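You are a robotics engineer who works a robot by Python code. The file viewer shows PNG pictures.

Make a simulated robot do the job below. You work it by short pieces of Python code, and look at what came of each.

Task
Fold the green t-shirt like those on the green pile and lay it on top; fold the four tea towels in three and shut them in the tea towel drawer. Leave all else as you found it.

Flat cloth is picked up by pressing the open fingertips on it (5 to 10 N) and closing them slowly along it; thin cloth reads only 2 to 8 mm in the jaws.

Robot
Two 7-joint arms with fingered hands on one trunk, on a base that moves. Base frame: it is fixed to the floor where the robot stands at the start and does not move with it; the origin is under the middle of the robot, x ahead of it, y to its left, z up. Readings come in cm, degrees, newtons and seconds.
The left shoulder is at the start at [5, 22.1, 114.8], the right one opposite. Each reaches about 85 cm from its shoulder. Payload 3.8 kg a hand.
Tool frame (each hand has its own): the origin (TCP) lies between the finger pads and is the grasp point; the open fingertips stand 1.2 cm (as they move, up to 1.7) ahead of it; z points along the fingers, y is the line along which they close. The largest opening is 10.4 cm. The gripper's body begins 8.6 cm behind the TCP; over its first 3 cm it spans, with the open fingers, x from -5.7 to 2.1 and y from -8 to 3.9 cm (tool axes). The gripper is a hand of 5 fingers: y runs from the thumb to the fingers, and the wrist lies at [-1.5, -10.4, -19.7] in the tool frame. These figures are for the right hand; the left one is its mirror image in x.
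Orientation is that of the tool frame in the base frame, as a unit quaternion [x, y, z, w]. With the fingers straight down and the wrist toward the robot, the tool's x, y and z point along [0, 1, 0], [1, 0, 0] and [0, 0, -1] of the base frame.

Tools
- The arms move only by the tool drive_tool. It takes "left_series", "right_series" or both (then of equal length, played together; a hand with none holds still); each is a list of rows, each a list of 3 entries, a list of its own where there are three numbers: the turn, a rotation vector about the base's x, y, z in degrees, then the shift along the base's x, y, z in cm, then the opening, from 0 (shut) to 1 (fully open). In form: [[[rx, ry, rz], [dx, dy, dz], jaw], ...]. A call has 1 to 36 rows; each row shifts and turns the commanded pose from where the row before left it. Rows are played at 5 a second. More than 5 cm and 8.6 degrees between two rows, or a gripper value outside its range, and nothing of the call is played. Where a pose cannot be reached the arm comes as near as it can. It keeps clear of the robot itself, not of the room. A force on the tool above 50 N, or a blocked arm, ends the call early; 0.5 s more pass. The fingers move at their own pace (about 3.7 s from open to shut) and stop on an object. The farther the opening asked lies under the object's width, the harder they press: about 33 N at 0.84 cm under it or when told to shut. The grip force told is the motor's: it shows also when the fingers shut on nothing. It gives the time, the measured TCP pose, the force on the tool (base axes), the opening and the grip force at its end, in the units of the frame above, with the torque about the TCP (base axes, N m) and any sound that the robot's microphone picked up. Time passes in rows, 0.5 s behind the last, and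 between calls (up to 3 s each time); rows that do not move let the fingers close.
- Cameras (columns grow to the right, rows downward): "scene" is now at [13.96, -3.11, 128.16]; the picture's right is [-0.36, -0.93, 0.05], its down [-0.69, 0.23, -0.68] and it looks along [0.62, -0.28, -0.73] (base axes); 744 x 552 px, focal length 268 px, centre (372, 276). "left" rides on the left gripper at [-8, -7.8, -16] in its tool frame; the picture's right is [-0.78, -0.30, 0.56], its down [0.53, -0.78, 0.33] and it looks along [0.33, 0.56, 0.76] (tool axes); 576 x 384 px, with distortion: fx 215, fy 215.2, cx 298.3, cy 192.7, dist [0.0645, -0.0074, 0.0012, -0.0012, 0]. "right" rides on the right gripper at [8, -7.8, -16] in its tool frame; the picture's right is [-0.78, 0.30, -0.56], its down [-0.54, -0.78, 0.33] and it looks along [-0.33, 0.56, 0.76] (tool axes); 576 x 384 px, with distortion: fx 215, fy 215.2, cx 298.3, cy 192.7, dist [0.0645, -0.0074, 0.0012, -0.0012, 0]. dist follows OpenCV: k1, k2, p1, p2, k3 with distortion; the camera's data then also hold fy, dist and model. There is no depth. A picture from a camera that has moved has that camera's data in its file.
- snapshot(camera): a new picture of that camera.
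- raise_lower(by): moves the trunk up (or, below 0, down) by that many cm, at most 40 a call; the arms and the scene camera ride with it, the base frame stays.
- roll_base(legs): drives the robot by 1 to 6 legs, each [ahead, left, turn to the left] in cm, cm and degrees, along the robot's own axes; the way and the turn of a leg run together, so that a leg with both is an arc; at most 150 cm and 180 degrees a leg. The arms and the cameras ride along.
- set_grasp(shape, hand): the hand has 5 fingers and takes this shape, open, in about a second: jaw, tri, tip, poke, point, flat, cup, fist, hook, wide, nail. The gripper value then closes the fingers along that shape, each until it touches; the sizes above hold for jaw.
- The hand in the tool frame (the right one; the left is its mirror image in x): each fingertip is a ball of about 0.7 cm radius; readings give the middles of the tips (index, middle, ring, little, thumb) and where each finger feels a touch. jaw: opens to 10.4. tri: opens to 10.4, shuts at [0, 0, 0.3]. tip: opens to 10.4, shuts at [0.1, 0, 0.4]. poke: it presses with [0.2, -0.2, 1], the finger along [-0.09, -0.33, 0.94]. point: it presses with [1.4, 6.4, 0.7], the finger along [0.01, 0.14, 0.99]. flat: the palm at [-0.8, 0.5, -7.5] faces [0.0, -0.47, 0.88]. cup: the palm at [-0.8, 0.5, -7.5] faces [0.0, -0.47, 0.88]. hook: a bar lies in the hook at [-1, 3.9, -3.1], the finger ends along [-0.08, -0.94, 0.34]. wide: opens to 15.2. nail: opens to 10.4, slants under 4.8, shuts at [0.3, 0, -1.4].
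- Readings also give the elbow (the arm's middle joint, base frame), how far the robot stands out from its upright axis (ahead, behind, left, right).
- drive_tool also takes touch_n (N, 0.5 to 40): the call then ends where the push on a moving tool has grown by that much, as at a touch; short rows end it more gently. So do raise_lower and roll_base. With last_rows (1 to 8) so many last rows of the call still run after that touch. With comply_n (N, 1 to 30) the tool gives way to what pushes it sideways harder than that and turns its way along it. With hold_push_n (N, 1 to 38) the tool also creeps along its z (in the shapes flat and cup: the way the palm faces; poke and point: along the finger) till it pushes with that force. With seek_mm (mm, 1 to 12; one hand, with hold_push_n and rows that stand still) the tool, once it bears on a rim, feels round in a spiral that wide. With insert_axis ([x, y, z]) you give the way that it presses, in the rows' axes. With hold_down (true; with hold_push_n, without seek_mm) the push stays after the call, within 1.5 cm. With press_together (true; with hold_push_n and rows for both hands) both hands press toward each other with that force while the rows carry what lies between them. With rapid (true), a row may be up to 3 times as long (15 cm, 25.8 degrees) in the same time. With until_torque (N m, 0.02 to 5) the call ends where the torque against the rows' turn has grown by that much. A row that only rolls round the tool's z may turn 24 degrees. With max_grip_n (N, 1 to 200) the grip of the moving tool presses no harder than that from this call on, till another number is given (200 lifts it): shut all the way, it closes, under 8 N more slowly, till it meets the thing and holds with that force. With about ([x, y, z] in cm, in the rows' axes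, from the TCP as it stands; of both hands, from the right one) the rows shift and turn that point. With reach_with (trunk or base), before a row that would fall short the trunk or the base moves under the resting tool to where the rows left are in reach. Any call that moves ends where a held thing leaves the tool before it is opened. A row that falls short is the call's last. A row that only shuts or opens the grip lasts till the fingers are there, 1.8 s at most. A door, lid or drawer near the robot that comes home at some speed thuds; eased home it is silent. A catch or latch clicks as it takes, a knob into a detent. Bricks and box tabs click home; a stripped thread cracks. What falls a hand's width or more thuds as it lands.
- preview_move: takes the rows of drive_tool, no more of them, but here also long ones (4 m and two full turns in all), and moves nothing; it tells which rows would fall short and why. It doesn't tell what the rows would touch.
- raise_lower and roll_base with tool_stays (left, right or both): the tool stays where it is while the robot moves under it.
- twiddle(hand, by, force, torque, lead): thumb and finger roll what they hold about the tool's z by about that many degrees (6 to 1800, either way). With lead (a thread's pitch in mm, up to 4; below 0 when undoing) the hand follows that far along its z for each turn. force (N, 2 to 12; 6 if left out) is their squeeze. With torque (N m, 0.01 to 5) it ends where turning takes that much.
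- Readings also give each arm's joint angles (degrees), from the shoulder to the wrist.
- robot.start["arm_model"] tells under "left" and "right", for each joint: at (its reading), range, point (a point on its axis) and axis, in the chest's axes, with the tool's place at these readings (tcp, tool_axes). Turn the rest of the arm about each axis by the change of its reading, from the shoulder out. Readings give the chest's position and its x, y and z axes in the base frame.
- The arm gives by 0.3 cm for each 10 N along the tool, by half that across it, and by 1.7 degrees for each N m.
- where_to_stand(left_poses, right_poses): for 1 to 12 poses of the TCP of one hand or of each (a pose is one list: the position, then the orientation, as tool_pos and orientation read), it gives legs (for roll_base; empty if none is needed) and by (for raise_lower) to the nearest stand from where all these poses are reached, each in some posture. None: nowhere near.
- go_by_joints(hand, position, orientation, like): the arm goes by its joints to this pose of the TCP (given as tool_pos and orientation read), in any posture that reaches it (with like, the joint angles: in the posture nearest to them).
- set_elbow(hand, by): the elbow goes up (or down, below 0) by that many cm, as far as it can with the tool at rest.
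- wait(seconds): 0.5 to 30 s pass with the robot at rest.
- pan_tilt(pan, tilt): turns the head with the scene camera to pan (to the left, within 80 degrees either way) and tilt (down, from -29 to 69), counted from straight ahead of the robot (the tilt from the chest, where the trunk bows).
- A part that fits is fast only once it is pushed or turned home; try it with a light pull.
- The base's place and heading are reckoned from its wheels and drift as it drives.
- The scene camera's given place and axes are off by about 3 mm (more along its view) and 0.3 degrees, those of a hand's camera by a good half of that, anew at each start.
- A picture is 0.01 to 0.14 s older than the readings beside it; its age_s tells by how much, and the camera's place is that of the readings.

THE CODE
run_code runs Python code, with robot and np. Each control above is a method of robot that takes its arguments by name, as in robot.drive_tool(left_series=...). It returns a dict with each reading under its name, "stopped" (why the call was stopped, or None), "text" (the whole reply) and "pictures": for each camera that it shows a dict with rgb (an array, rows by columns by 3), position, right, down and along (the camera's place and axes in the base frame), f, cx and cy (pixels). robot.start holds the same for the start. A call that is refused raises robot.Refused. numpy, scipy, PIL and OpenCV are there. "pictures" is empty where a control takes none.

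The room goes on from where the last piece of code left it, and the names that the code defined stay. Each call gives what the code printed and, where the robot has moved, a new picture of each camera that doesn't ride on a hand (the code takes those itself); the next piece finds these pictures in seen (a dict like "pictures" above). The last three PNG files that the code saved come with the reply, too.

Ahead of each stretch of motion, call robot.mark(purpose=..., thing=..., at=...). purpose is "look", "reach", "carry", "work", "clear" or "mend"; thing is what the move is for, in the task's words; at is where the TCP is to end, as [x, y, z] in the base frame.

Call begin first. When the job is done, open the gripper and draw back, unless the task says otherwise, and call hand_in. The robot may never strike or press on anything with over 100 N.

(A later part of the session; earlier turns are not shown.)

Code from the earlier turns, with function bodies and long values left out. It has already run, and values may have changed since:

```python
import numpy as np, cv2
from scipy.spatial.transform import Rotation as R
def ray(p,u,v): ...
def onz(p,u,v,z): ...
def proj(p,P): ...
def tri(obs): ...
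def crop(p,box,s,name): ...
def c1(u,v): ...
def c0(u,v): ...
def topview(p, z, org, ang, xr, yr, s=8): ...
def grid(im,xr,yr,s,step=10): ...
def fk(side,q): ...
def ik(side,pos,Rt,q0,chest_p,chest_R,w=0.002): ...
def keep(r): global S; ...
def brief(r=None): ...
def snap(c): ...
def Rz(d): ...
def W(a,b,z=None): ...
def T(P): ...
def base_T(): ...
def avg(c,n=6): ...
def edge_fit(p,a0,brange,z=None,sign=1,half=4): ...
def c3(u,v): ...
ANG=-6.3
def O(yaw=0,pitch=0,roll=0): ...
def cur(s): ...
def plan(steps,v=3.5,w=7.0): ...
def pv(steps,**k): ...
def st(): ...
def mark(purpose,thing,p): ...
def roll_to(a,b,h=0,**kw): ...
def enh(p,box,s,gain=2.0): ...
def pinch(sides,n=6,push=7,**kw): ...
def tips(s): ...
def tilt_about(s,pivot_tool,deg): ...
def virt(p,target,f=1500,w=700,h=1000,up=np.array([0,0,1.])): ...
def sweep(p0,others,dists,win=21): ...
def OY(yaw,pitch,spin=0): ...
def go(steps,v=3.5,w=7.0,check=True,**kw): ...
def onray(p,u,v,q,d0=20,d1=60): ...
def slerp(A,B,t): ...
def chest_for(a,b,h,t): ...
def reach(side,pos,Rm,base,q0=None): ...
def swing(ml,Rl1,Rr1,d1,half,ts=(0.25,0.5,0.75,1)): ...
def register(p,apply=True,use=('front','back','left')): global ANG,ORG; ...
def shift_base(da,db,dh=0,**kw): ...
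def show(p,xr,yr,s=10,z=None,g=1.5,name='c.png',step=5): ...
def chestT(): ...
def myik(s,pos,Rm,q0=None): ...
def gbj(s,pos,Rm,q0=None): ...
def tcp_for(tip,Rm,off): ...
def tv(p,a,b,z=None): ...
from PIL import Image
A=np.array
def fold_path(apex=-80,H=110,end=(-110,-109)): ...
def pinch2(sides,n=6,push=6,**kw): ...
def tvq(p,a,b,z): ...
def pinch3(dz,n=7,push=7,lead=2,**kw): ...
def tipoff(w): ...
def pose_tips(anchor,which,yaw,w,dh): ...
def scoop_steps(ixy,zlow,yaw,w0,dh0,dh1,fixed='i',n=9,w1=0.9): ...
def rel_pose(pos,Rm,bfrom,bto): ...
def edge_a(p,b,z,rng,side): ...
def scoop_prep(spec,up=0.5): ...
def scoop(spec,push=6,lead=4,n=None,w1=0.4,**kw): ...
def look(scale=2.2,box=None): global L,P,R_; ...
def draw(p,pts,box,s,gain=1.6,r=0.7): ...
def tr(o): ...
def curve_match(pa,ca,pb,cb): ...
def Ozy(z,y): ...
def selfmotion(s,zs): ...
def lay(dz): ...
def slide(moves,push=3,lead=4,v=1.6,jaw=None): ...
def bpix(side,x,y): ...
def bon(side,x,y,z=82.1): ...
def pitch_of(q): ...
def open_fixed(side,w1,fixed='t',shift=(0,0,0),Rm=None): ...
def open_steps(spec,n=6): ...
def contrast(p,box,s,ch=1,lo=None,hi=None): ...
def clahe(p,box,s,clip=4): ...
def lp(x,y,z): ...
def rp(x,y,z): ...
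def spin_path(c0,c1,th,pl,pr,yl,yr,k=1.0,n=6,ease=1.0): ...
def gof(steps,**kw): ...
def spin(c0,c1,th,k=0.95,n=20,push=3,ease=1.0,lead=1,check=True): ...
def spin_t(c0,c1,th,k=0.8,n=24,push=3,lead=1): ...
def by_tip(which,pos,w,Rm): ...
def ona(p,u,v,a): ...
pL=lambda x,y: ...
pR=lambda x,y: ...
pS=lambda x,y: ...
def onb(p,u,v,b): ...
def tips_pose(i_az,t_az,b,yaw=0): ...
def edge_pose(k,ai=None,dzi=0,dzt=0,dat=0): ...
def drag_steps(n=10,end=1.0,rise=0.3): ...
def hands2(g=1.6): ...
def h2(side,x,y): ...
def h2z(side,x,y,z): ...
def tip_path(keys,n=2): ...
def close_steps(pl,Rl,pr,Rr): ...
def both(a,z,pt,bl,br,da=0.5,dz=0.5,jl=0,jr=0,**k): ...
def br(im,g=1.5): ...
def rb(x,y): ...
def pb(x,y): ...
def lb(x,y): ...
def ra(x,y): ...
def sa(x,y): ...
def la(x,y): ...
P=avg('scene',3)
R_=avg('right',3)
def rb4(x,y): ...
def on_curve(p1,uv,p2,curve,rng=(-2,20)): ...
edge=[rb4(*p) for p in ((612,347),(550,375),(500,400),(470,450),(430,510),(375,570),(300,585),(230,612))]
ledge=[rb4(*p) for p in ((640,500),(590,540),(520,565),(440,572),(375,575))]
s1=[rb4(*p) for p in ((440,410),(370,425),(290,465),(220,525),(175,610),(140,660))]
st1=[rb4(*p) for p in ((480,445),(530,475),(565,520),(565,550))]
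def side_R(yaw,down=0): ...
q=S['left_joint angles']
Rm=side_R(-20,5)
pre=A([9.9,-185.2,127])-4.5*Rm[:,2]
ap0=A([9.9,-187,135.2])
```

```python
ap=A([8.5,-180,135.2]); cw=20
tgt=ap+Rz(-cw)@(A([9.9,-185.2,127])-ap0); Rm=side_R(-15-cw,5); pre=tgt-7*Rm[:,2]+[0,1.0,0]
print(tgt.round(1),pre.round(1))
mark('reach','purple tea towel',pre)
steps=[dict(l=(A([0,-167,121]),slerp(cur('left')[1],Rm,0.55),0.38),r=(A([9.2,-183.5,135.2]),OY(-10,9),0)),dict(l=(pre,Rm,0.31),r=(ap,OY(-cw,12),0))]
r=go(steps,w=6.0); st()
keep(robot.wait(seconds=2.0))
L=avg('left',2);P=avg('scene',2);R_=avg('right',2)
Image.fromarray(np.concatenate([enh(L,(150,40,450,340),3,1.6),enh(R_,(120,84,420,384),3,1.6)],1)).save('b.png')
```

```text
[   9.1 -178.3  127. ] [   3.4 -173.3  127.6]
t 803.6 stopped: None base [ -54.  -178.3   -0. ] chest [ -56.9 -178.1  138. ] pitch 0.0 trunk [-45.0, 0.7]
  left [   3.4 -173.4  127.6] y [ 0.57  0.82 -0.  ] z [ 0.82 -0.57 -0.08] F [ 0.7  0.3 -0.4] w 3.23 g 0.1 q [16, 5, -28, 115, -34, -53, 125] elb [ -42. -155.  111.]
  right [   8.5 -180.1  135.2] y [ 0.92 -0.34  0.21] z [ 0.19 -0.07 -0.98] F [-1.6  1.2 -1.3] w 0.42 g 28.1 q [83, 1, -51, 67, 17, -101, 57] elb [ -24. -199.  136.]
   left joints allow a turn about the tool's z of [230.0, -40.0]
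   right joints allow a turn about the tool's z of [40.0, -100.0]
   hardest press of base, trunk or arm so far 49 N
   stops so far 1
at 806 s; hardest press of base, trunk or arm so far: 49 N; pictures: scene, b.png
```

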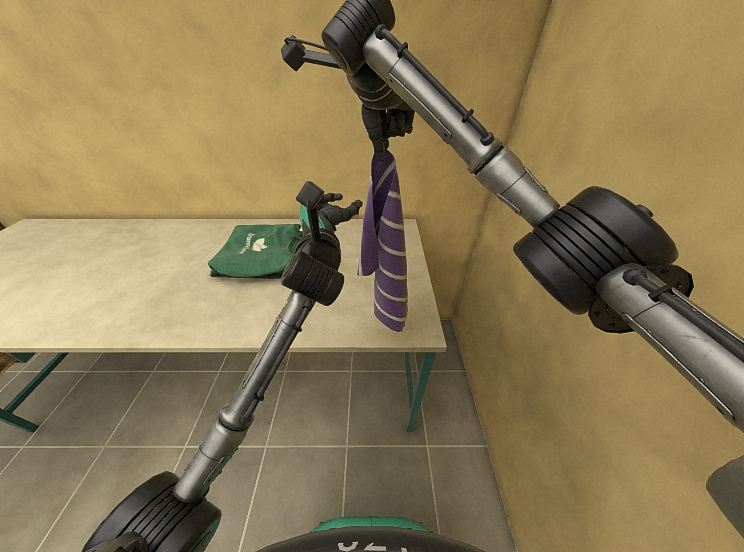

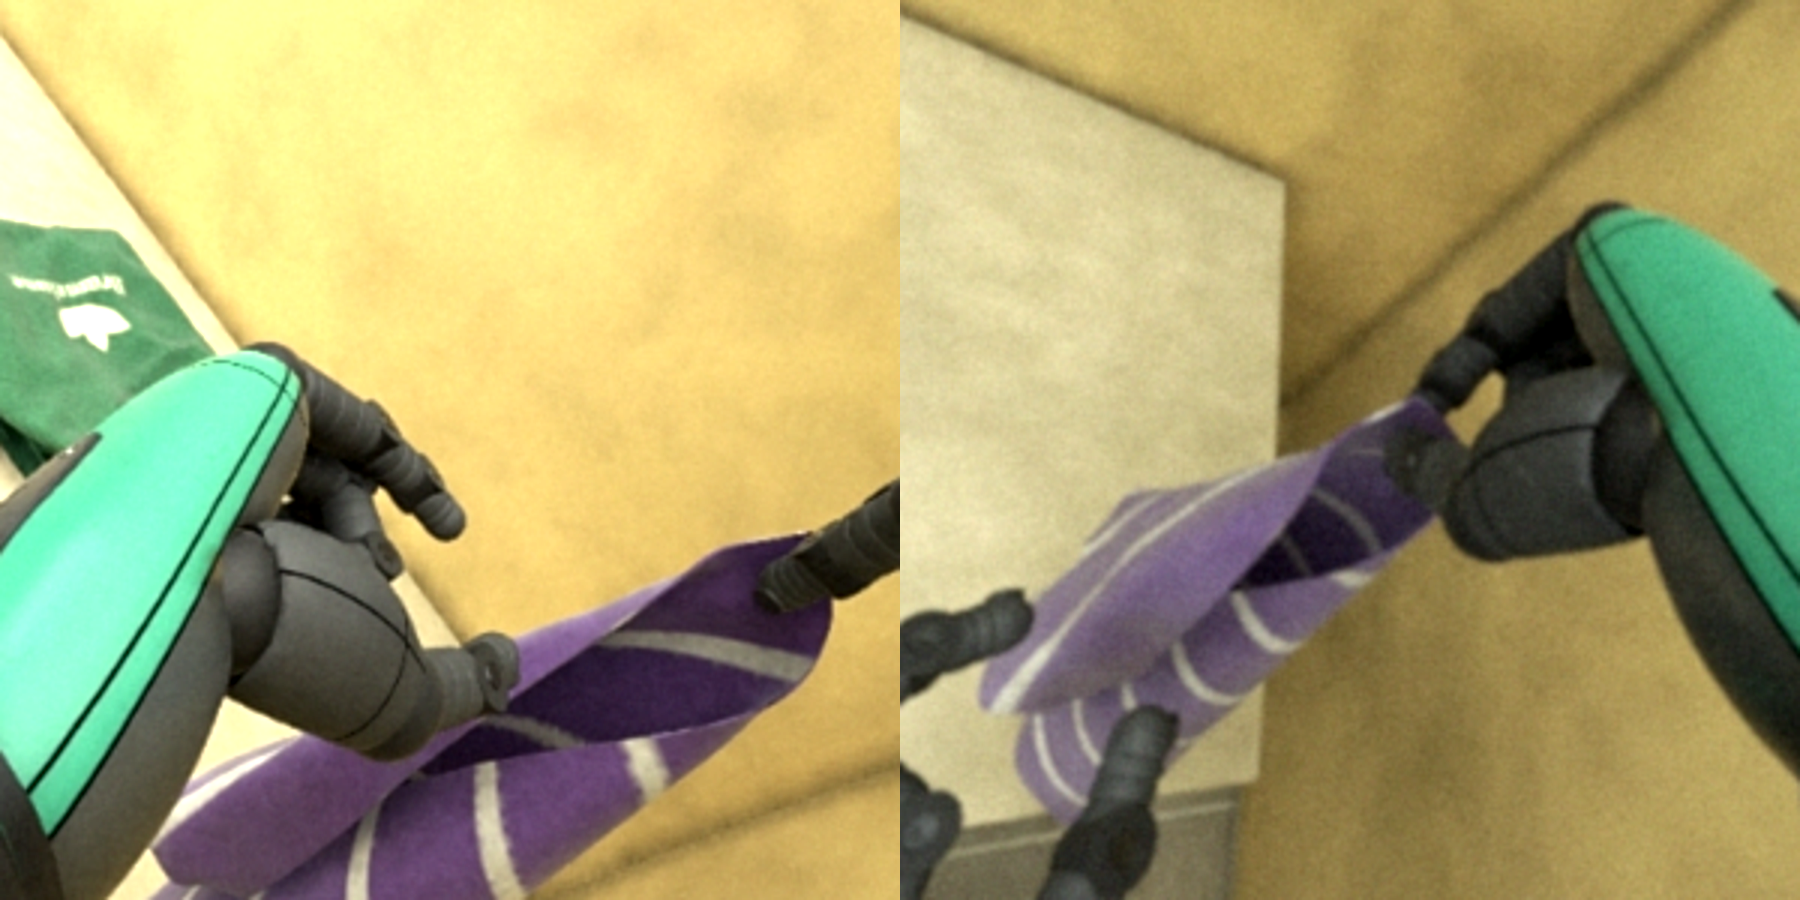

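```python
def l3(x,y): return (150+x/3,40+y/3)
def r3(x,y): return (120+(x-900)/3,84+y/3)
L=avg('left',2);R_=avg('right',2);P=avg('scene',2)
iml=enh(L,(150,40,450,340),3,1.6); imr=enh(R_,(120,84,420,384),3,1.6)
tl=tips('left');trr=tips('right'); print(tl[[0,4]].round(1),trr[[0,4]].round(1))
for X in list(tl[[0,4]])+list(trr[[4]]):
    u=np.ravel(proj(L,W(*X)))[:2]; cv2.circle(iml,(int((u[0]-150)*3),int((u[1]-40)*3)),5,(255,0,0),-1)
    u=np.ravel(proj(R_,W(*X)))[:2]; cv2.circle(imr,(int((u[0]-120)*3),int((u[1]-84)*3)),5,(255,0,0),-1)
Image.fromarray(np.concatenate([iml,imr],1)).save('b.png')
edge=[r3(*p) for p in ((1415,398),(1370,420),(1325,452),(1308,495),(1275,545),(1235,587),(1175,645),(1120,685))]
for p in ((720,550),(675,580),(630,617),(575,655),(520,695),(470,730),(415,775)): print(p,on_curve(L,l3(*p),R_,edge))
ledge=[r3(*p) for p in ((1440,512),(1410,540),(1365,568),(1300,580),(1235,588))]
for p in ((800,680),(740,715),(630,740),(540,753),(440,773)): print('long',p,on_curve(L,l3(*p),R_,ledge))
st1=[r3(*p) for p in ((1312,492),(1350,510),(1372,535),(1380,555))]
for p in ((620,638),(680,642),(740,655),(795,668)): print('inner',p,on_curve(L,l3(*p),R_,st1))
```

```text
[[   5.  -171.6  127.6]
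 [   2.3 -175.5  127.6]] [[   9.6 -180.4  135. ]
 [   8.3 -179.9  135. ]]
(720, 550) (np.float64(0.0), array([   8.3, -177.8,  133.3]))
(675, 580) (np.float64(0.1), array([   6.8, -177.4,  131.9]))
(630, 617) (np.float64(0.1), array([   6.6, -177.7,  130.1]))
(575, 655) (np.float64(0.1), array([   6.2, -177.8,  127.9]))
(520, 695) (np.float64(0.1), array([   6.1, -178. ,  125.4]))
(470, 730) (np.float64(0.0), array([   5.8, -178.2,  123.1]))
(415, 775) (np.float64(0.1), array([   5.8, -178.6,  120. ]))
long (800, 680) (np.float64(0.0), array([   7.1, -181.9,  133. ]))
long (740, 715) (np.float64(0.1), array([   6.8, -182. ,  131. ]))
long (630, 740) (np.float64(0.1), array([   6.8, -181.3,  127.4]))
long (540, 753) (np.float64(0.1), array([   7.3, -180.6,  124. ]))
long (440, 773) (np.float64(9.9), array([   8.5, -180.1,  118.7]))
inner (620, 638) (np.float64(8.7), array([   9.5, -179.2,  128.3]))
inner (680, 642) (np.float64(0.1), array([   8.4, -179.8,  130.4]))
inner (740, 655) (np.float64(0.1), array([   6.6, -180.3,  132.2]))
inner (795, 668) (np.float64(11.2), array([   5.6, -180.8,  133.4]))
at 809 s; hardest press of base, trunk or arm so far: 49 N; pictures: b.png
```

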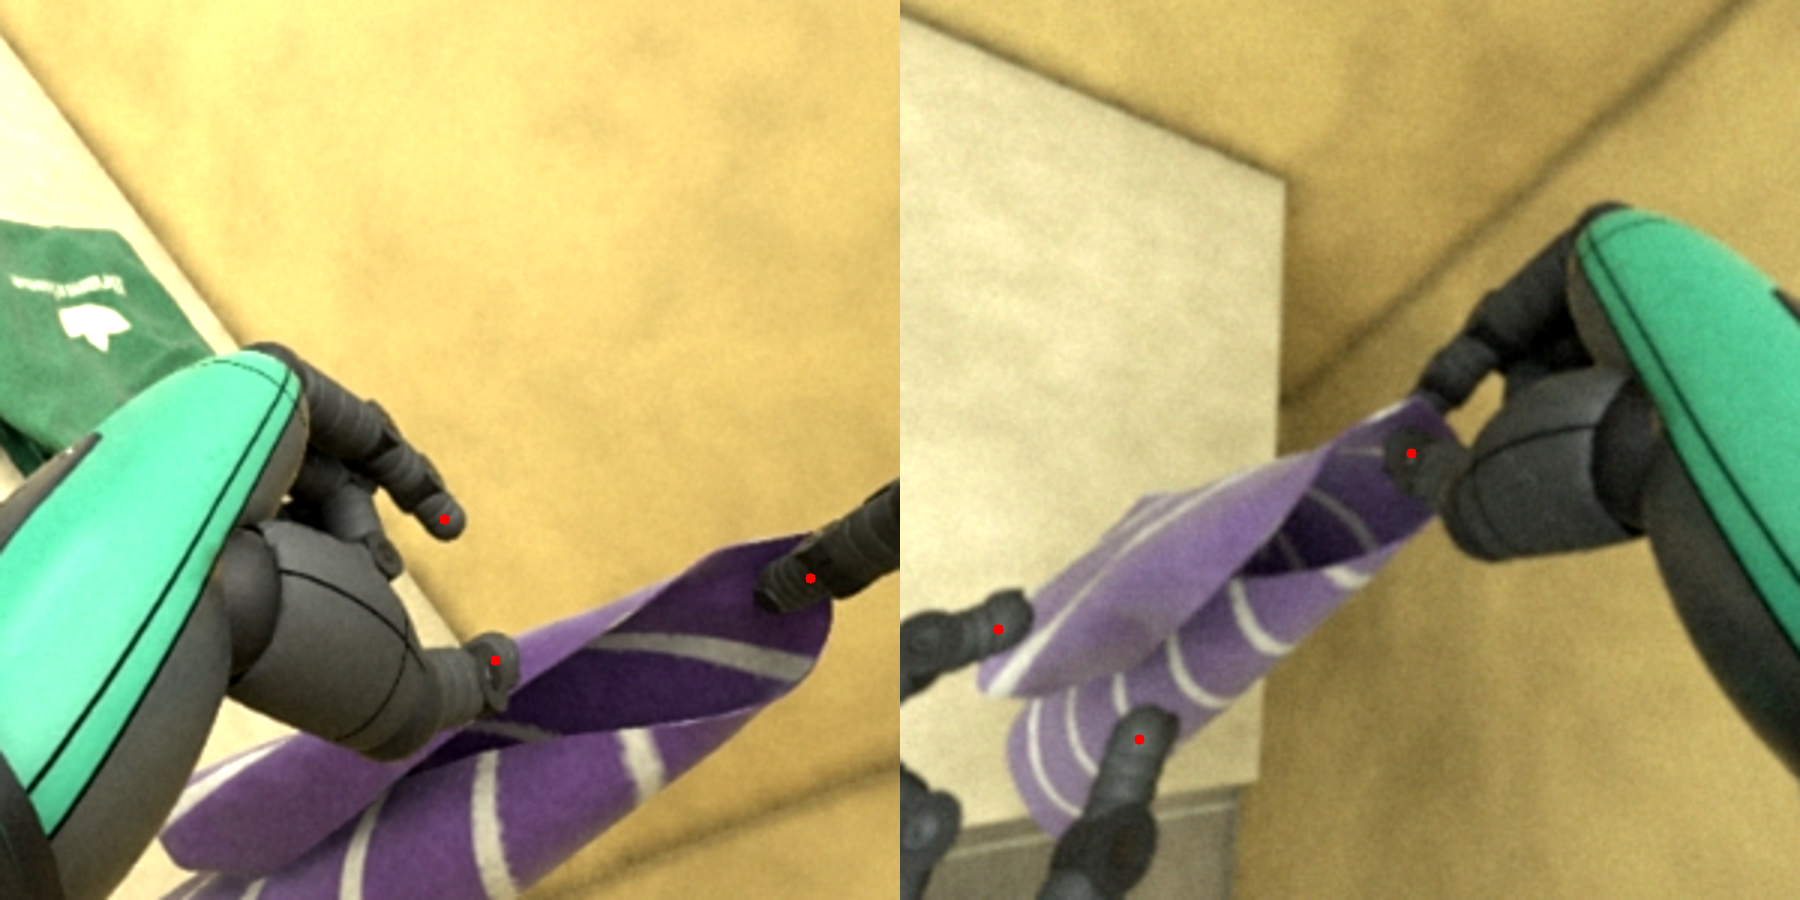

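```python
Rm=side_R(-25,5)
mark('reach','purple tea towel',(8.4,-177.1,128.3))
steps=[dict(l=(A([4.6,-177.3,128.4]),Rm,0.31),v=1.8),dict(l=(A([8.3,-177.2,128.2]),Rm,0.31),v=1.2),dict(l=(A([8.3,-177.1,128.1]),Rm,1.0/10.4),n=4)]
r=go(steps); st()
def look3():
    global L,R_,P
    L=avg('left',2);P=avg('scene',2);R_=avg('right',2)
    Image.fromarray(np.concatenate([enh(L,(200,110,440,350),3.6,1.6),enh(R_,(110,150,330,370),864/220,1.6)],1)).save('b.png')
look3()
```

```text
t 813.0 stopped: None base [ -54.  -178.3   -0. ] chest [ -56.9 -178.1  137.9] pitch 0.0 trunk [-45.0, 0.7]
  left [   8.3 -177.1  128.1] y [0.42 0.91 0.  ] z [ 0.9  -0.42 -0.09] F [ 0.4  0.4 -0.7] w 0.92 g 0.0 q [34, 3, -41, 97, -44, -67, 143] elb [ -35. -157.  115.]
  right [   8.5 -180.1  135.2] y [ 0.92 -0.34  0.21] z [ 0.19 -0.07 -0.98] F [-0.9  1.2 -1. ] w 0.42 g 27.8 q [83, 1, -51, 67, 17, -101, 57] elb [ -24. -199.  136.]
   left joints allow a turn about the tool's z of [230.0, -60.0]
   hardest press of base, trunk or arm so far 49 N
   stops so far 1
at 813 s; hardest press of base, trunk or arm so far: 49 N; pictures: scene, b.png
```

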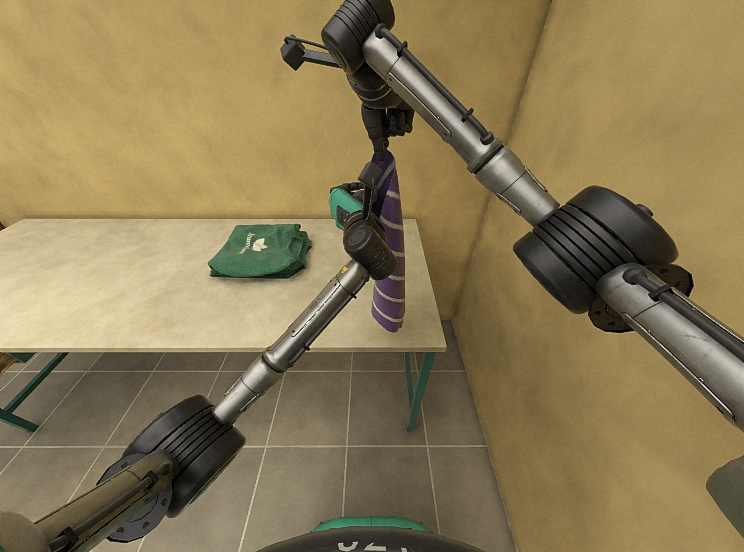

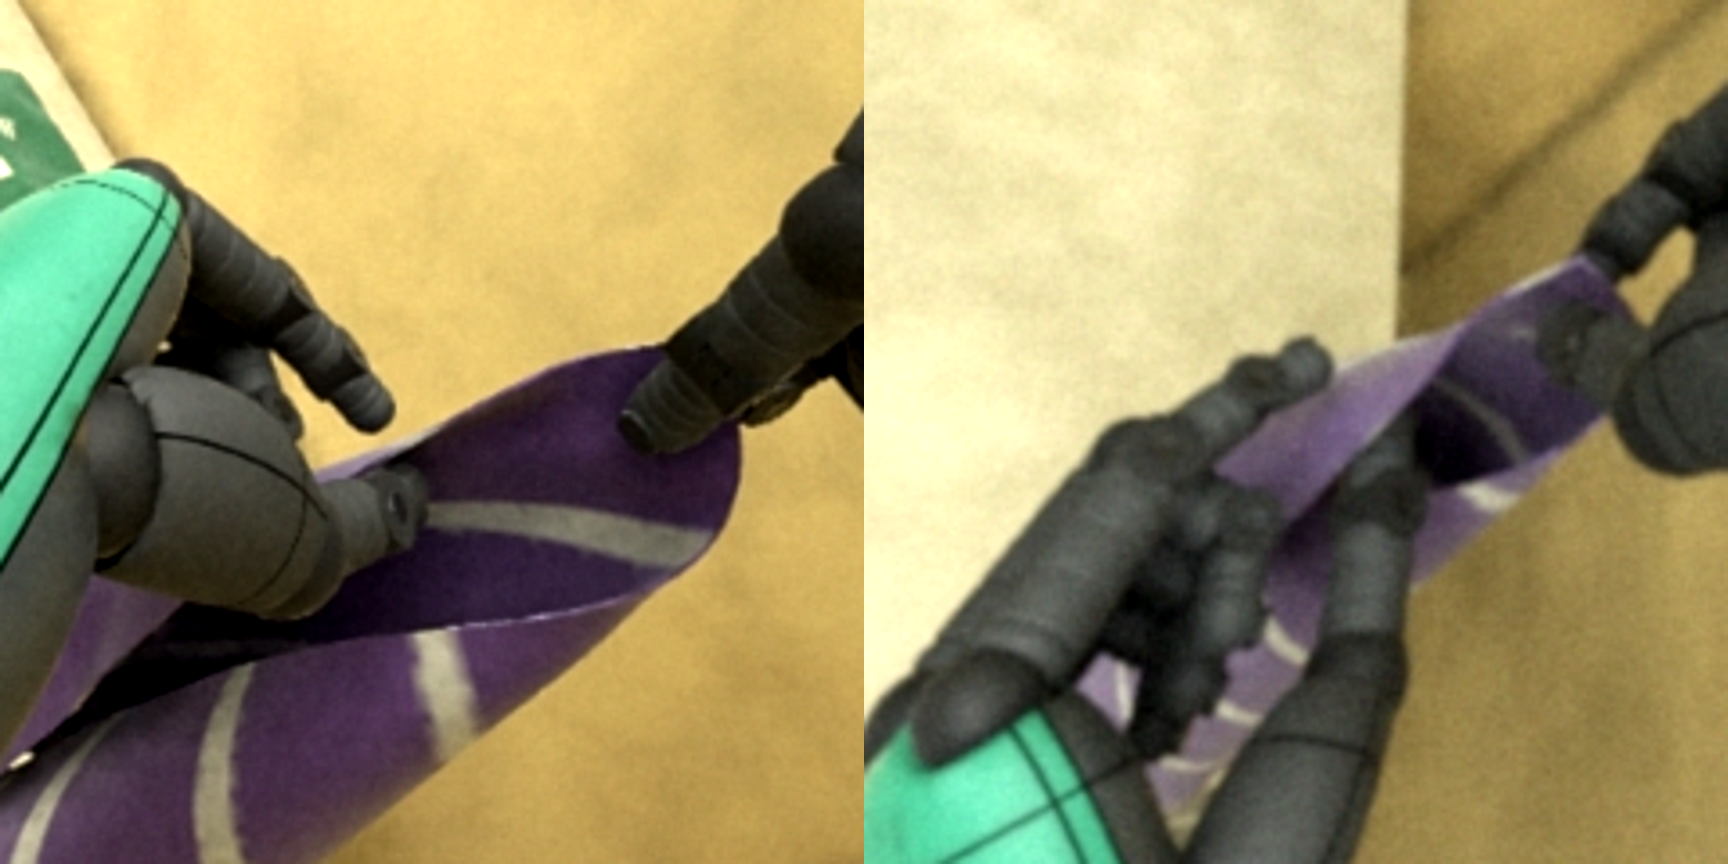

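```python
mark('reach','purple tea towel',(6.6,-175.4,118.5))
r=go([dict(l=(A([6.8,-175.4,118.5]),side_R(-28,5),1.0/10.4))],v=1.2); st(); look3()
```

```text
t 815.3 stopped: None base [ -54.  -178.3   -0. ] chest [ -56.9 -178.1  137.9] pitch 0.0 trunk [-45.0, 0.7]
  left [   6.8 -175.5  118.5] y [ 0.47  0.88 -0.  ] z [ 0.88 -0.47 -0.09] F [ 0.6  0.2 -0.4] w 0.92 g 0.2 q [24, 9, -43, 95, -50, -58, 155] elb [ -39. -153.  112.]
  right [   8.5 -180.   135.2] y [ 0.92 -0.34  0.21] z [ 0.19 -0.07 -0.98] F [-1.1  1.1 -0.8] w 0.42 g 27.8 q [83, 1, -51, 67, 17, -101, 57] elb [ -24. -199.  136.]
   left joints allow a turn about the tool's z of [250.0, -90.0]
   hardest press of base, trunk or arm so far 49 N
   stops so far 1
at 816 s; hardest press of base, trunk or arm so far: 49 N; pictures: scene, b.png
```

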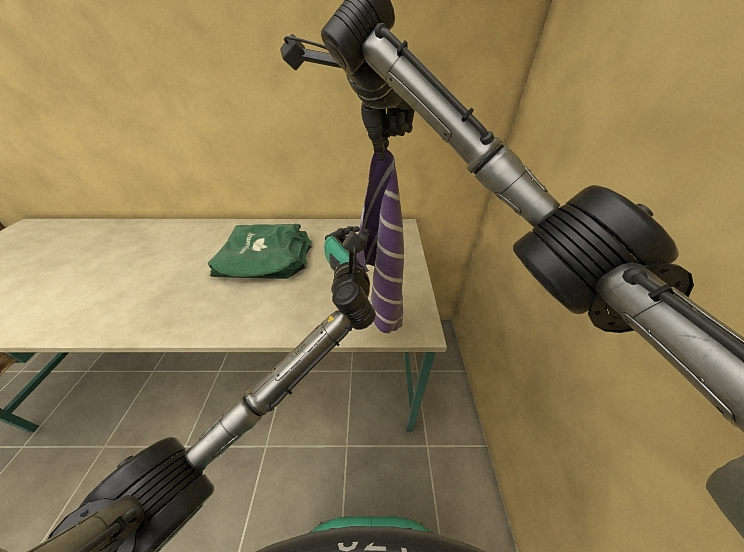

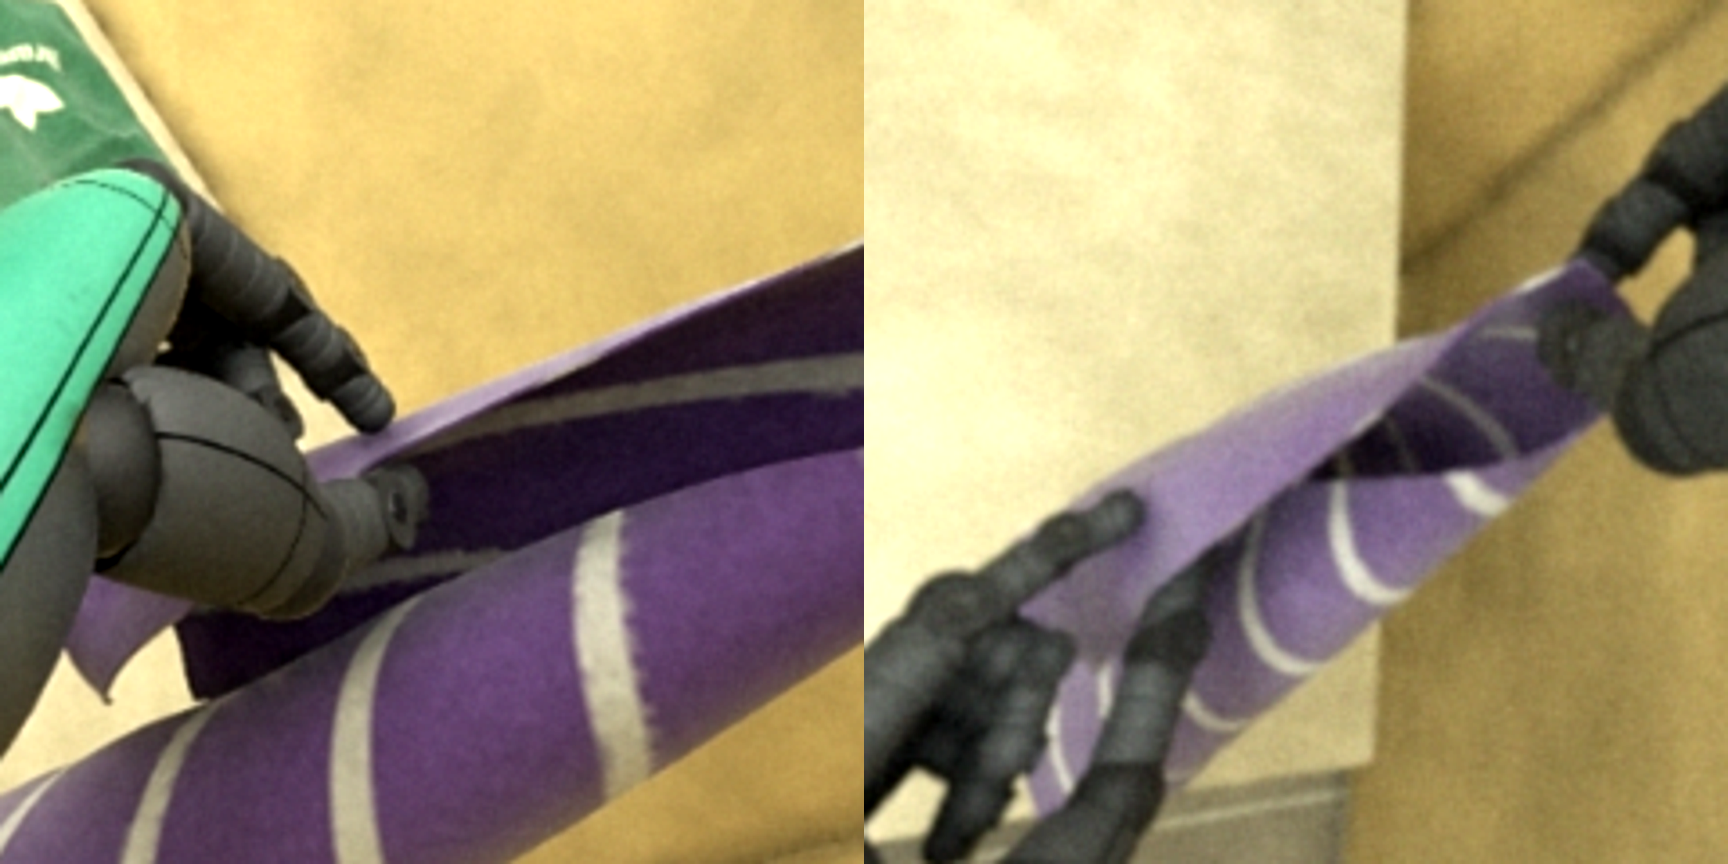

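```python
def l4(x,y): return (200+x/3.6,110+y/3.6)
def r4(x,y): return (110+(x-864)/3.927,150+y/3.927)
print(tr([(L,*l4(108,700)),(R_,*r4(1120,660))]))
o,d=ray(L,*l4(108,700)); o=T(o); d=Rz(-ANG)@d
for z in (105,106,107,108): X=o+d*(z-o[2])/d[2]; print(X.round(1),np.linalg.norm(X-[9,-180.2,135]).round(1))
edge=[r4(*p) for p in ((1450,340),(1390,410),(1310,480),(1240,535),(1190,565),(1150,600),(1120,660))]
for p in ((860,245),(700,310),(600,358),(500,405),(400,452)): print(p,on_curve(L,l4(*p),R_,edge))
print(tips('left')[[0,4]].round(1))
```

```text
(array([   5.4, -177.4,  108.2]), 0.29)
[   7.8 -177.4  105. ] 30.1
[   7.  -177.3  106. ] 29.2
[   6.3 -177.2  107. ] 28.3
[   5.5 -177.1  108. ] 27.4
(860, 245) (np.float64(0.1), array([   7.4, -177.3,  129.4]))
(700, 310) (np.float64(0.1), array([   6.7, -176.8,  126.5]))
(600, 358) (np.float64(0.0), array([   6.4, -176.5,  124.4]))
(500, 405) (np.float64(0.0), array([   6.2, -176.2,  122.1]))
(400, 452) (np.float64(0.0), array([   5.8, -175.9,  119.6]))
[[   7.7 -174.6  118.6]
 [   6.5 -176.7  118.5]]
at 816 s; hardest press of base, trunk or arm so far: 49 N; pictures: none, as the robot has not moved
```

```python
mark('reach','purple tea towel',(7.3,-175.1,110.6))
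r=go([dict(l=(A([7.3,-175.1,110.7]),side_R(-36,5),1.0/10.4))],v=1.2); st(); look3()
```

```text
t 817.6 stopped: None base [ -54.  -178.3   -0. ] chest [ -56.9 -178.1  137.9] pitch 0.0 trunk [-45.0, 0.7]
  left [   7.3 -175.1  110.6] y [ 0.59  0.81 -0.  ] z [ 0.81 -0.58 -0.09] F [ 0.5  0.3 -0.6] w 0.92 g 0.1 q [20, 12, -42, 86, -58, -42, 167] elb [ -41. -152.  112.]
  right [   8.5 -180.   135.2] y [ 0.92 -0.34  0.21] z [ 0.19 -0.07 -0.98] F [-1.   1.2 -0.7] w 0.42 g 27.5 q [83, 1, -51, 67, 17, -101, 57] elb [ -24. -199.  136.]
   left joints allow a turn about the tool's z of [10.0, -160.0]
   hardest press of base, trunk or arm so far 49 N
   stops so far 1
at 818 s; hardest press of base, trunk or arm so far: 49 N; pictures: scene, b.png
```

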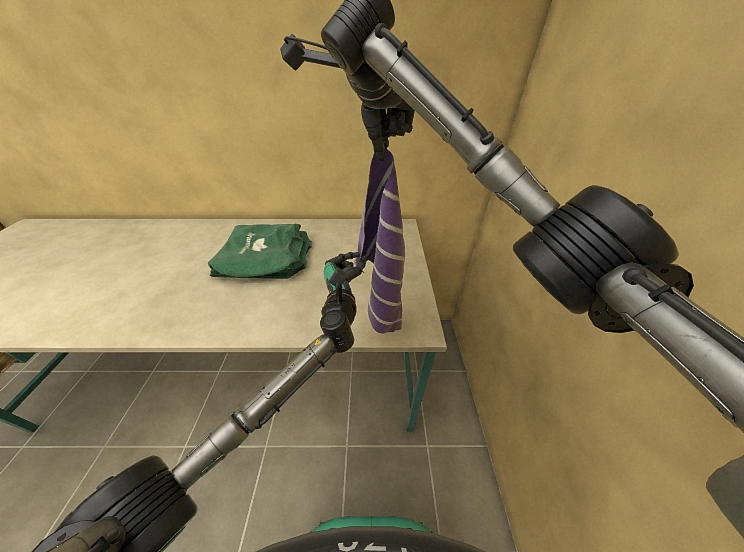

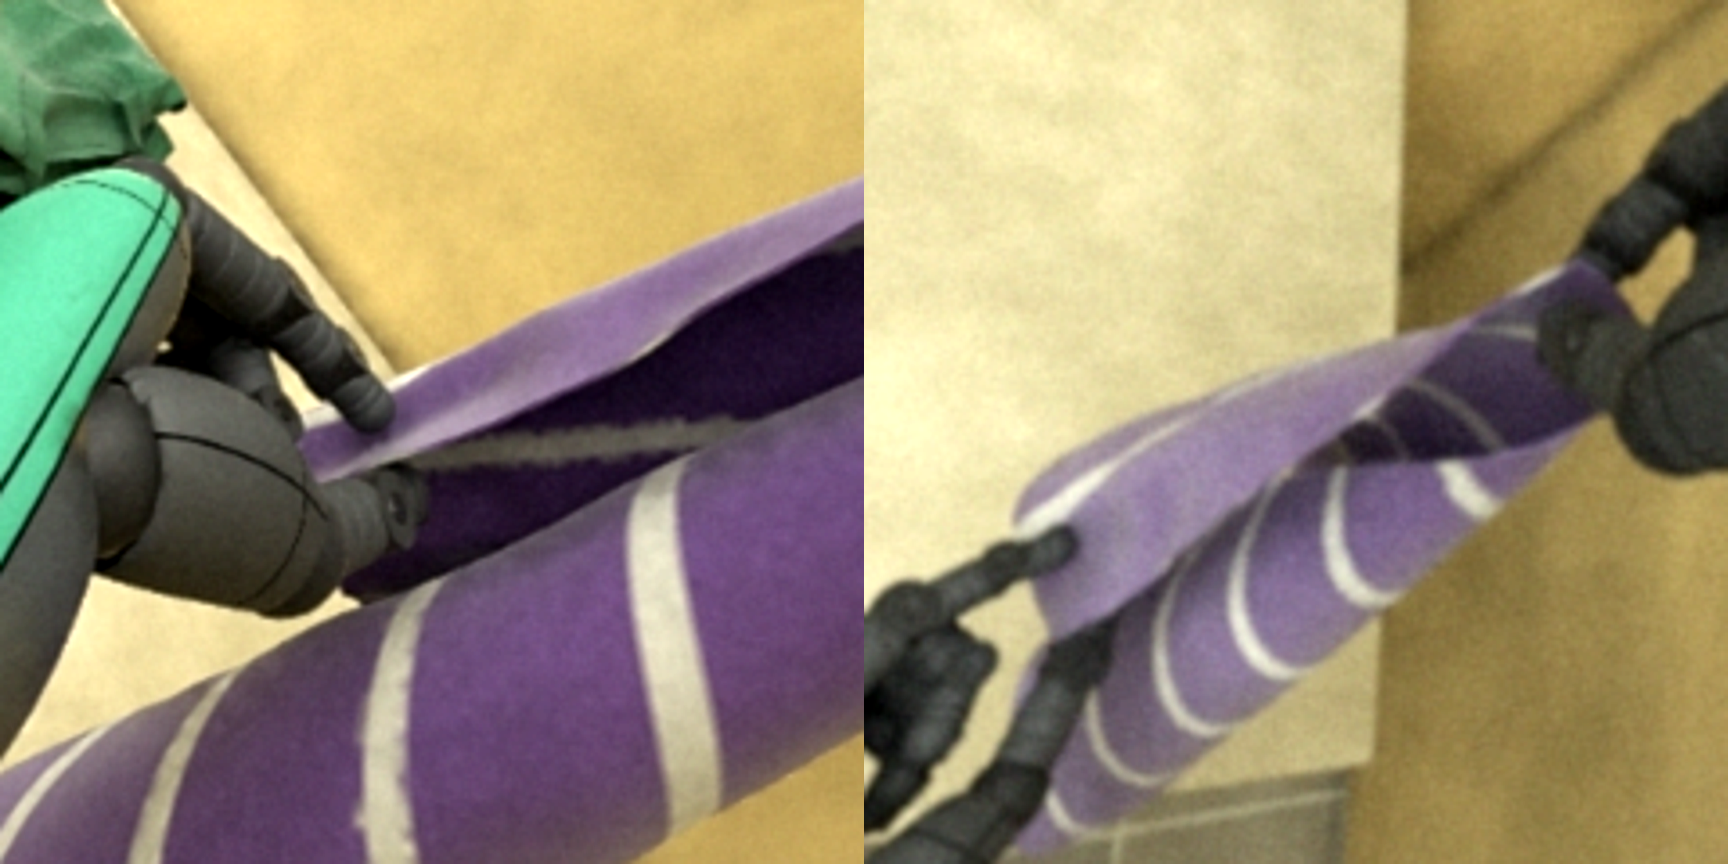

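```python
edge=[r4(*p) for p in ((1450,340),(1380,410),(1300,462),(1240,515),(1170,570),(1120,610),(1055,642))]
for p in ((860,225),(740,290),(640,360),(540,405),(450,440),(380,468),(322,482)): print(p,on_curve(L,l4(*p),R_,edge))
print('stripe end',tr([(L,*l4(305,425)),(R_,*r4(1020,528))]))
print(tips('left')[[0,4]].round(1))
Image.fromarray(np.concatenate([enh(L,(270,190,340,270),11,2.0),enh(R_,(130,265,200,345),11,2.0)],1)).save('a.png')
```

```text
(860, 225) (np.float64(0.0), array([   6.8, -176.4,  121.6]))
(740, 290) (np.float64(0.0), array([   6.6, -176.3,  119.4]))
(640, 360) (np.float64(0.1), array([   6.7, -176.5,  117.2]))
(540, 405) (np.float64(0.0), array([   6.3, -176.1,  115. ]))
(450, 440) (np.float64(0.0), array([   6.1, -175.7,  113. ]))
(380, 468) (np.float64(0.1), array([   6. , -175.4,  111.2]))
(322, 482) (np.float64(2.1), array([   6.1, -174.9,  109.7]))
stripe end (array([  10.1, -173.7,  107.7]), 0.25)
[[   8.3 -174.3  110.6]
 [   6.9 -176.3  110.6]]
at 818 s; hardest press of base, trunk or arm so far: 49 N; pictures: a.png
```

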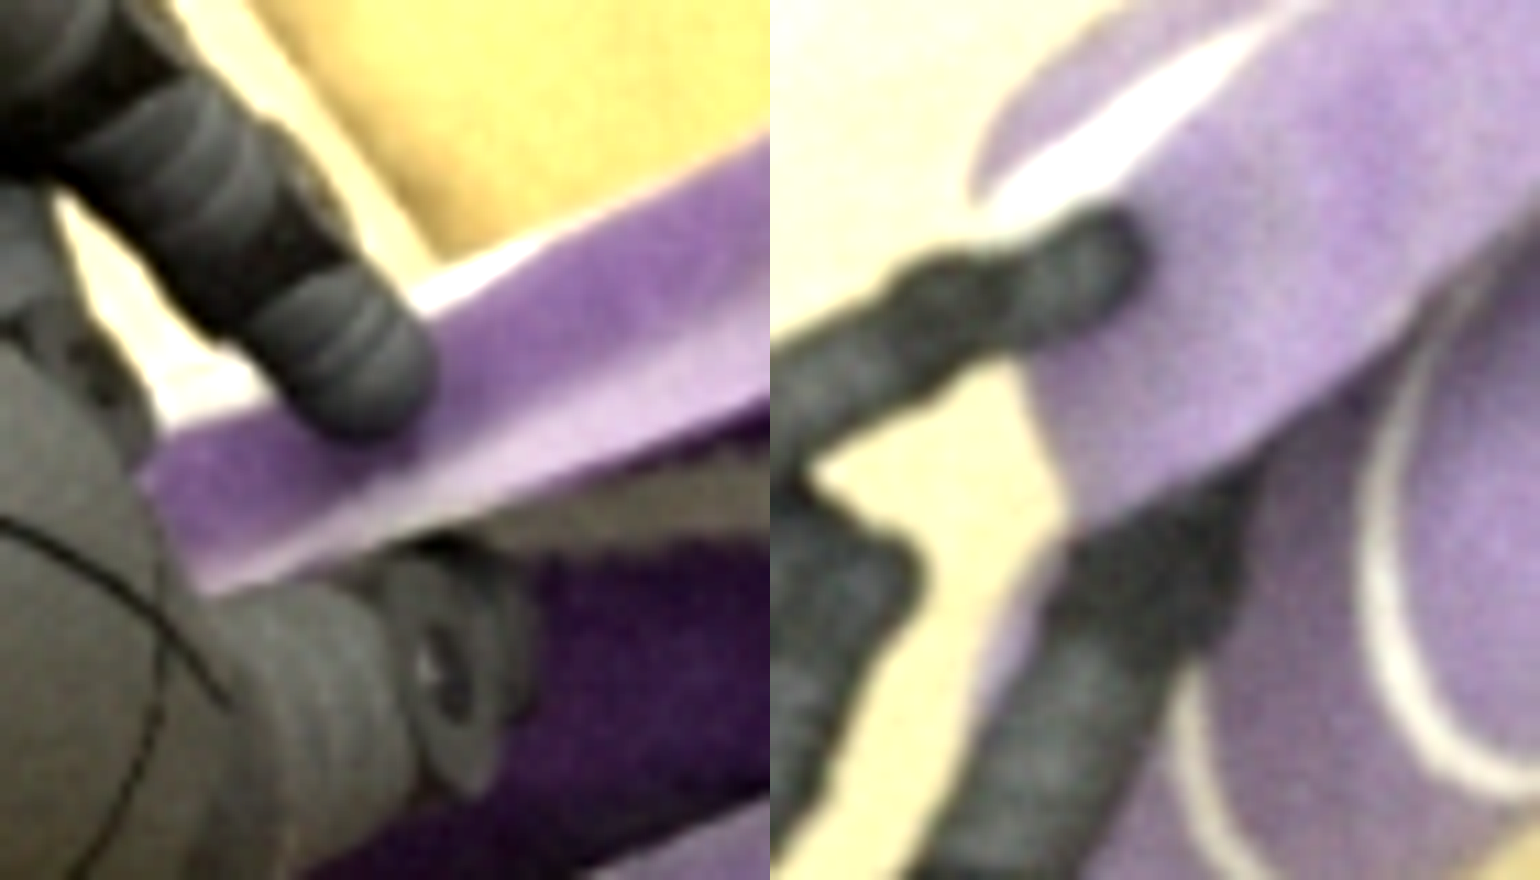

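```python
p,Rm=cur('left')
r=go([dict(l=(p+[0.35,0.2,0],Rm,0.0),n=2),dict(l=(p+[0.35,0.2,0],Rm,0.0),n=3)]); st(); look3()
Image.fromarray(np.concatenate([enh(L,(270,190,340,270),11,2.0),enh(R_,(130,265,200,345),11,2.0)],1)).save('a.png')
```

```text
t 819.7 stopped: None base [ -54.  -178.3   -0. ] chest [ -56.9 -178.2  137.9] pitch 0.0 trunk [-45.0, 0.7]
  left [   7.6 -175.   110.7] y [ 0.59  0.81 -0.  ] z [ 0.81 -0.58 -0.09] F [ 0.3  0.1 -0.6] w 0.0 g 32.7 q [20, 12, -41, 86, -57, -41, 167] elb [ -41. -152.  112.]
  right [   8.5 -180.1  135.2] y [ 0.92 -0.34  0.21] z [ 0.19 -0.07 -0.98] F [-1.   0.8 -0.8] w 0.42 g 27.8 q [83, 1, -51, 67, 17, -101, 57] elb [ -24. -199.  136.]
   left_mean force [0.44, 0.21, -0.54]
   right_mean force [-0.92, 1.08, -0.83]
   left joints allow a turn about the tool's z of [10.0, -160.0]
   hardest press of base, trunk or arm so far 49 N
   stops so far 1
at 820 s; hardest press of base, trunk or arm so far: 49 N; pictures: scene, b.png, a.png
```

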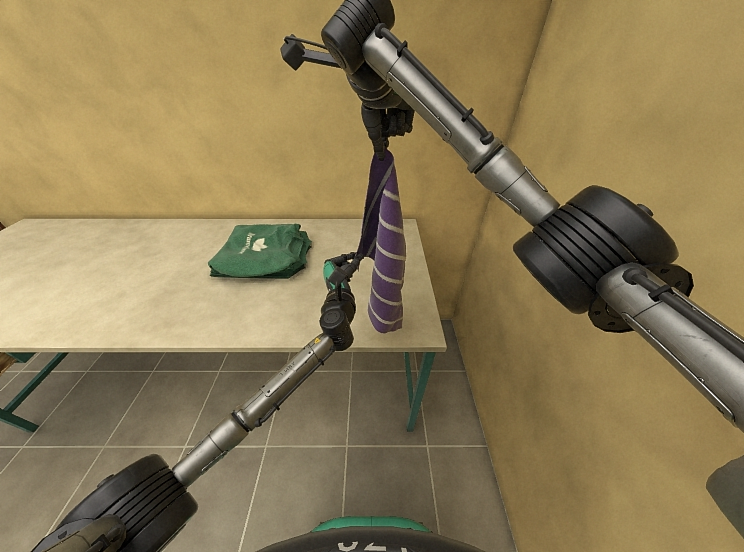

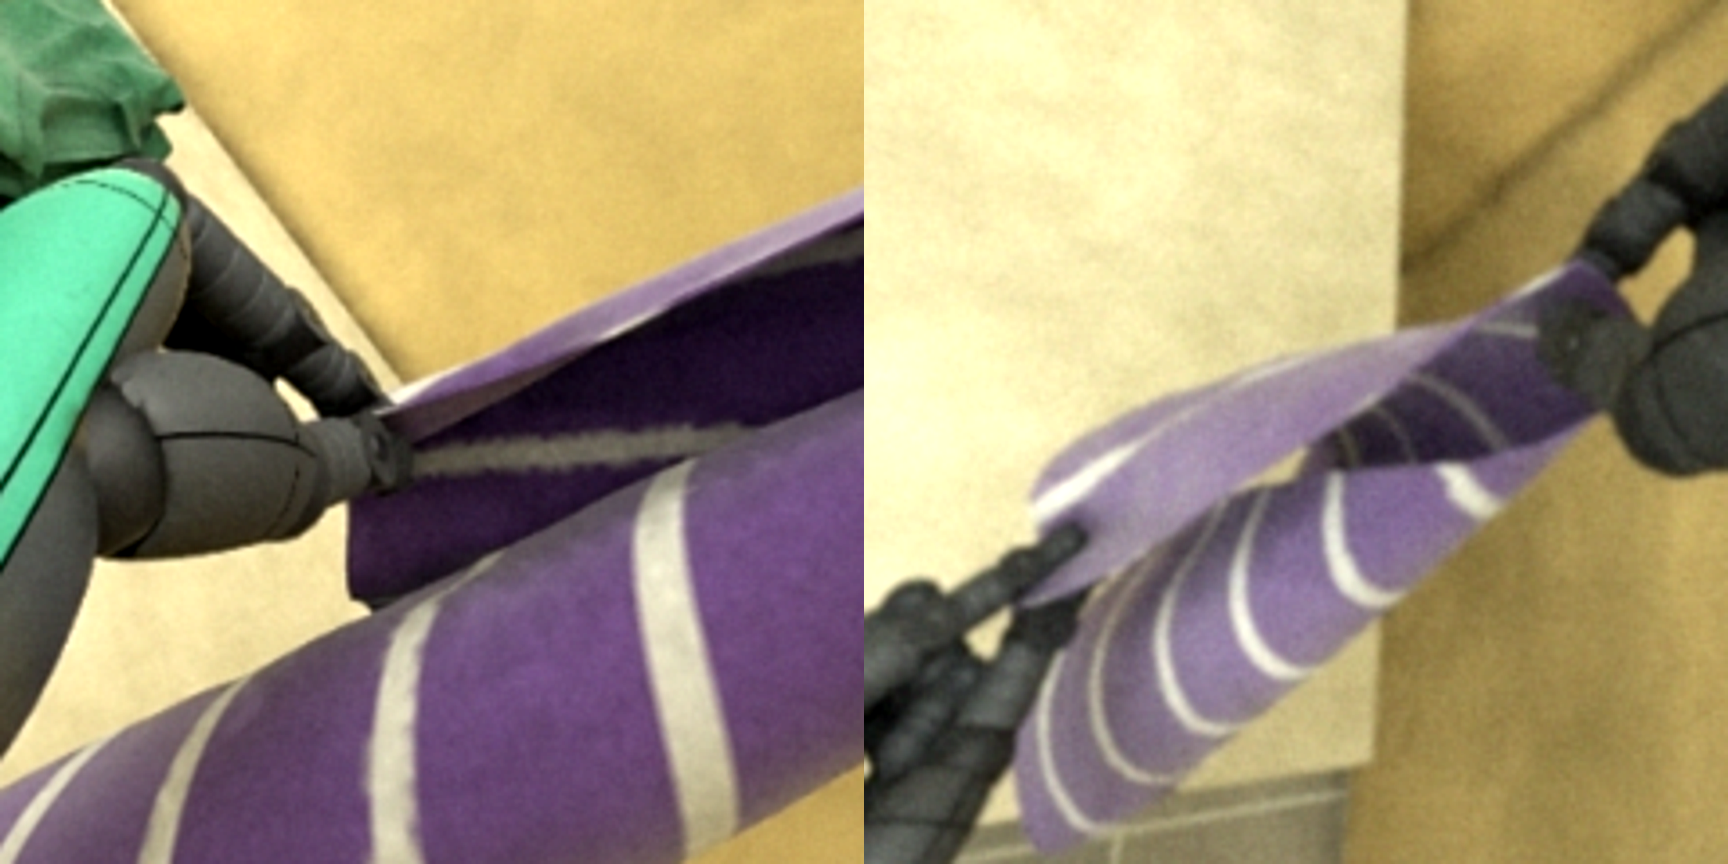

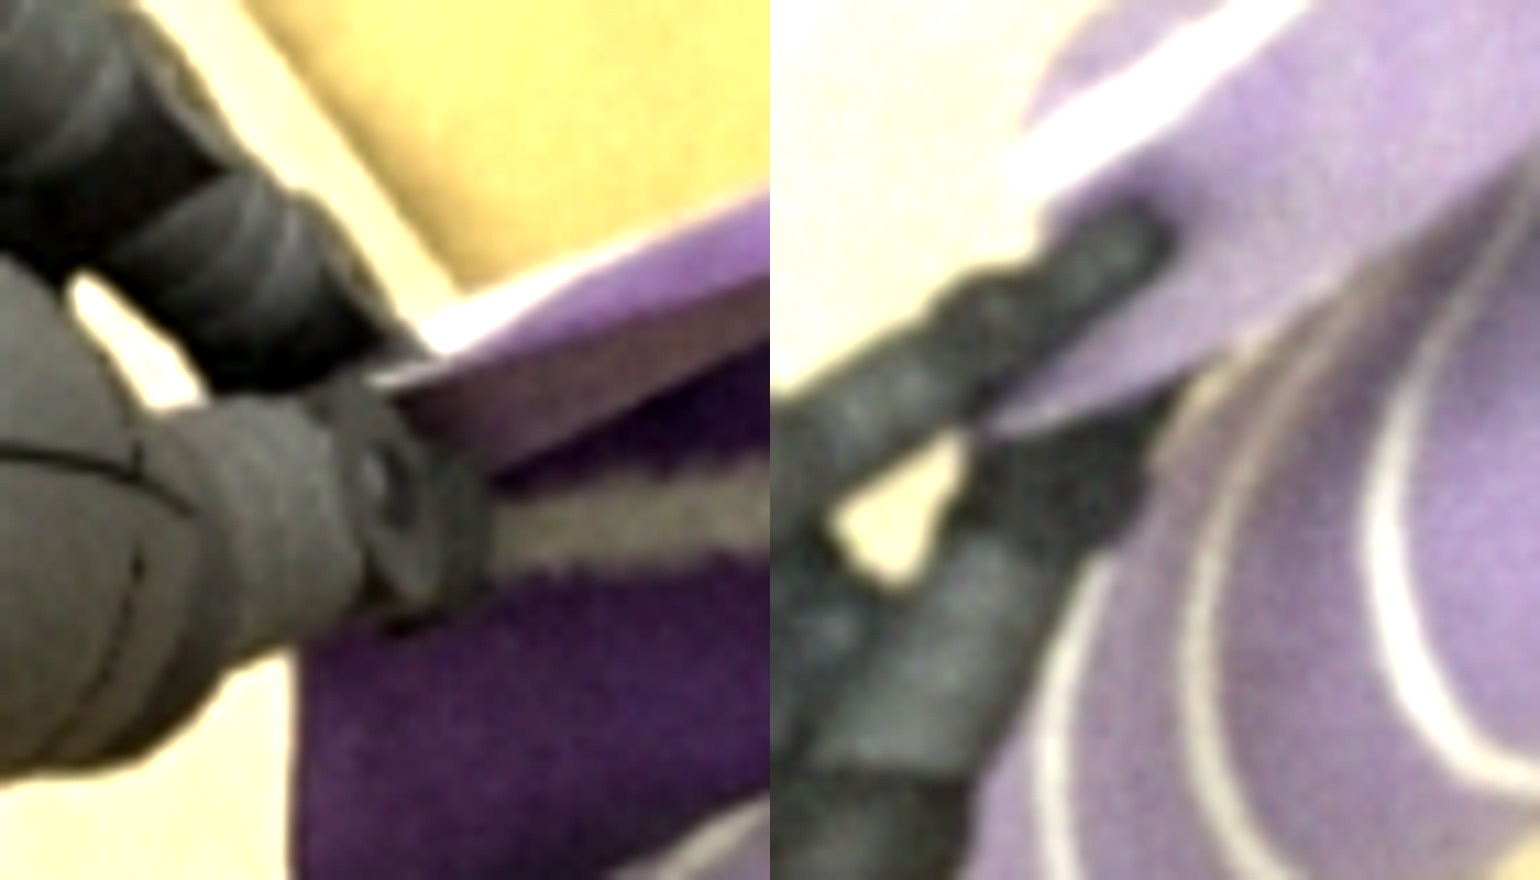

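```python
pl,Rl=cur('left');pr,Rr=cur('right'); D=np.linalg.norm(pl-pr); print(D)
e0=(pl-pr)/D; e1=A([-0.02,1,-0.025]); e1/=np.linalg.norm(e1); om=np.arccos(e0@e1)
steps=[]
for t in (0.15,0.3,0.45,0.6,0.75,0.9,1.0):
    e=(np.sin((1-t)*om)*e0+np.sin(t*om)*e1)/np.sin(om)
    p=pr+(A([8.5,-190.6,0])-[pr[0],pr[1],0])*t+A([0,0,-6.0])*max(0,(t-0.3)/0.7)
    steps.append(dict(r=(p,slerp(Rr,OY(0,32),t),0),l=(p+e*(D-0.4),slerp(Rl,OY(0,32),t),0)))
    print(t,steps[-1]['l'][0].round(1),np.degrees(np.arccos(steps[-1]['l'][1][:,0]@e)).round(0))
mark('carry','purple tea towel',steps[-1]['l'][0])
r=go(steps[:2],v=2.2); st(); look3()
```

```text
25.08974690984346
0.15 [   7.6 -171.9  112.6] 8.0
0.3 [   7.6 -169.1  115. ] 7.0
0.45 [   7.6 -167.   116.9] 6.0
0.6 [   7.7 -165.5  119.5] 5.0
0.75 [   7.8 -164.9  122.7] 3.0
0.9 [   7.9 -165.2  126.2] 1.0
1.0 [   8.  -165.9  128.6] 2.0
t 822.2 stopped: None base [ -54.  -178.3   -0. ] chest [ -56.9 -178.2  138. ] pitch 0.0 trunk [-45.0, 0.7]
  left [   7.6 -169.1  114.9] y [0.68 0.68 0.28] z [ 0.73 -0.56 -0.4 ] F [ 0.3  0.1 -0.9] w 0.0 g 33.1 q [26, 29, -42, 100, -28, -44, 127] elb [ -39. -144.  115.]
  right [   8.5 -183.1  135.3] y [ 0.92 -0.24  0.3 ] z [ 0.3  -0.06 -0.95] F [-1.   0.5 -1.3] w 0.42 g 28.0 q [78, 10, -50, 81, 17, -97, 54] elb [ -24. -203.  134.]
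   left joints allow a turn about the tool's z of [40.0, -160.0]
   right joints allow a turn about the tool's z of [70.0, -110.0]
   hardest press of base, trunk or arm so far 49 N
   stops so far 1
at 823 s; hardest press of base, trunk or arm so far: 49 N; pictures: scene, b.png
```

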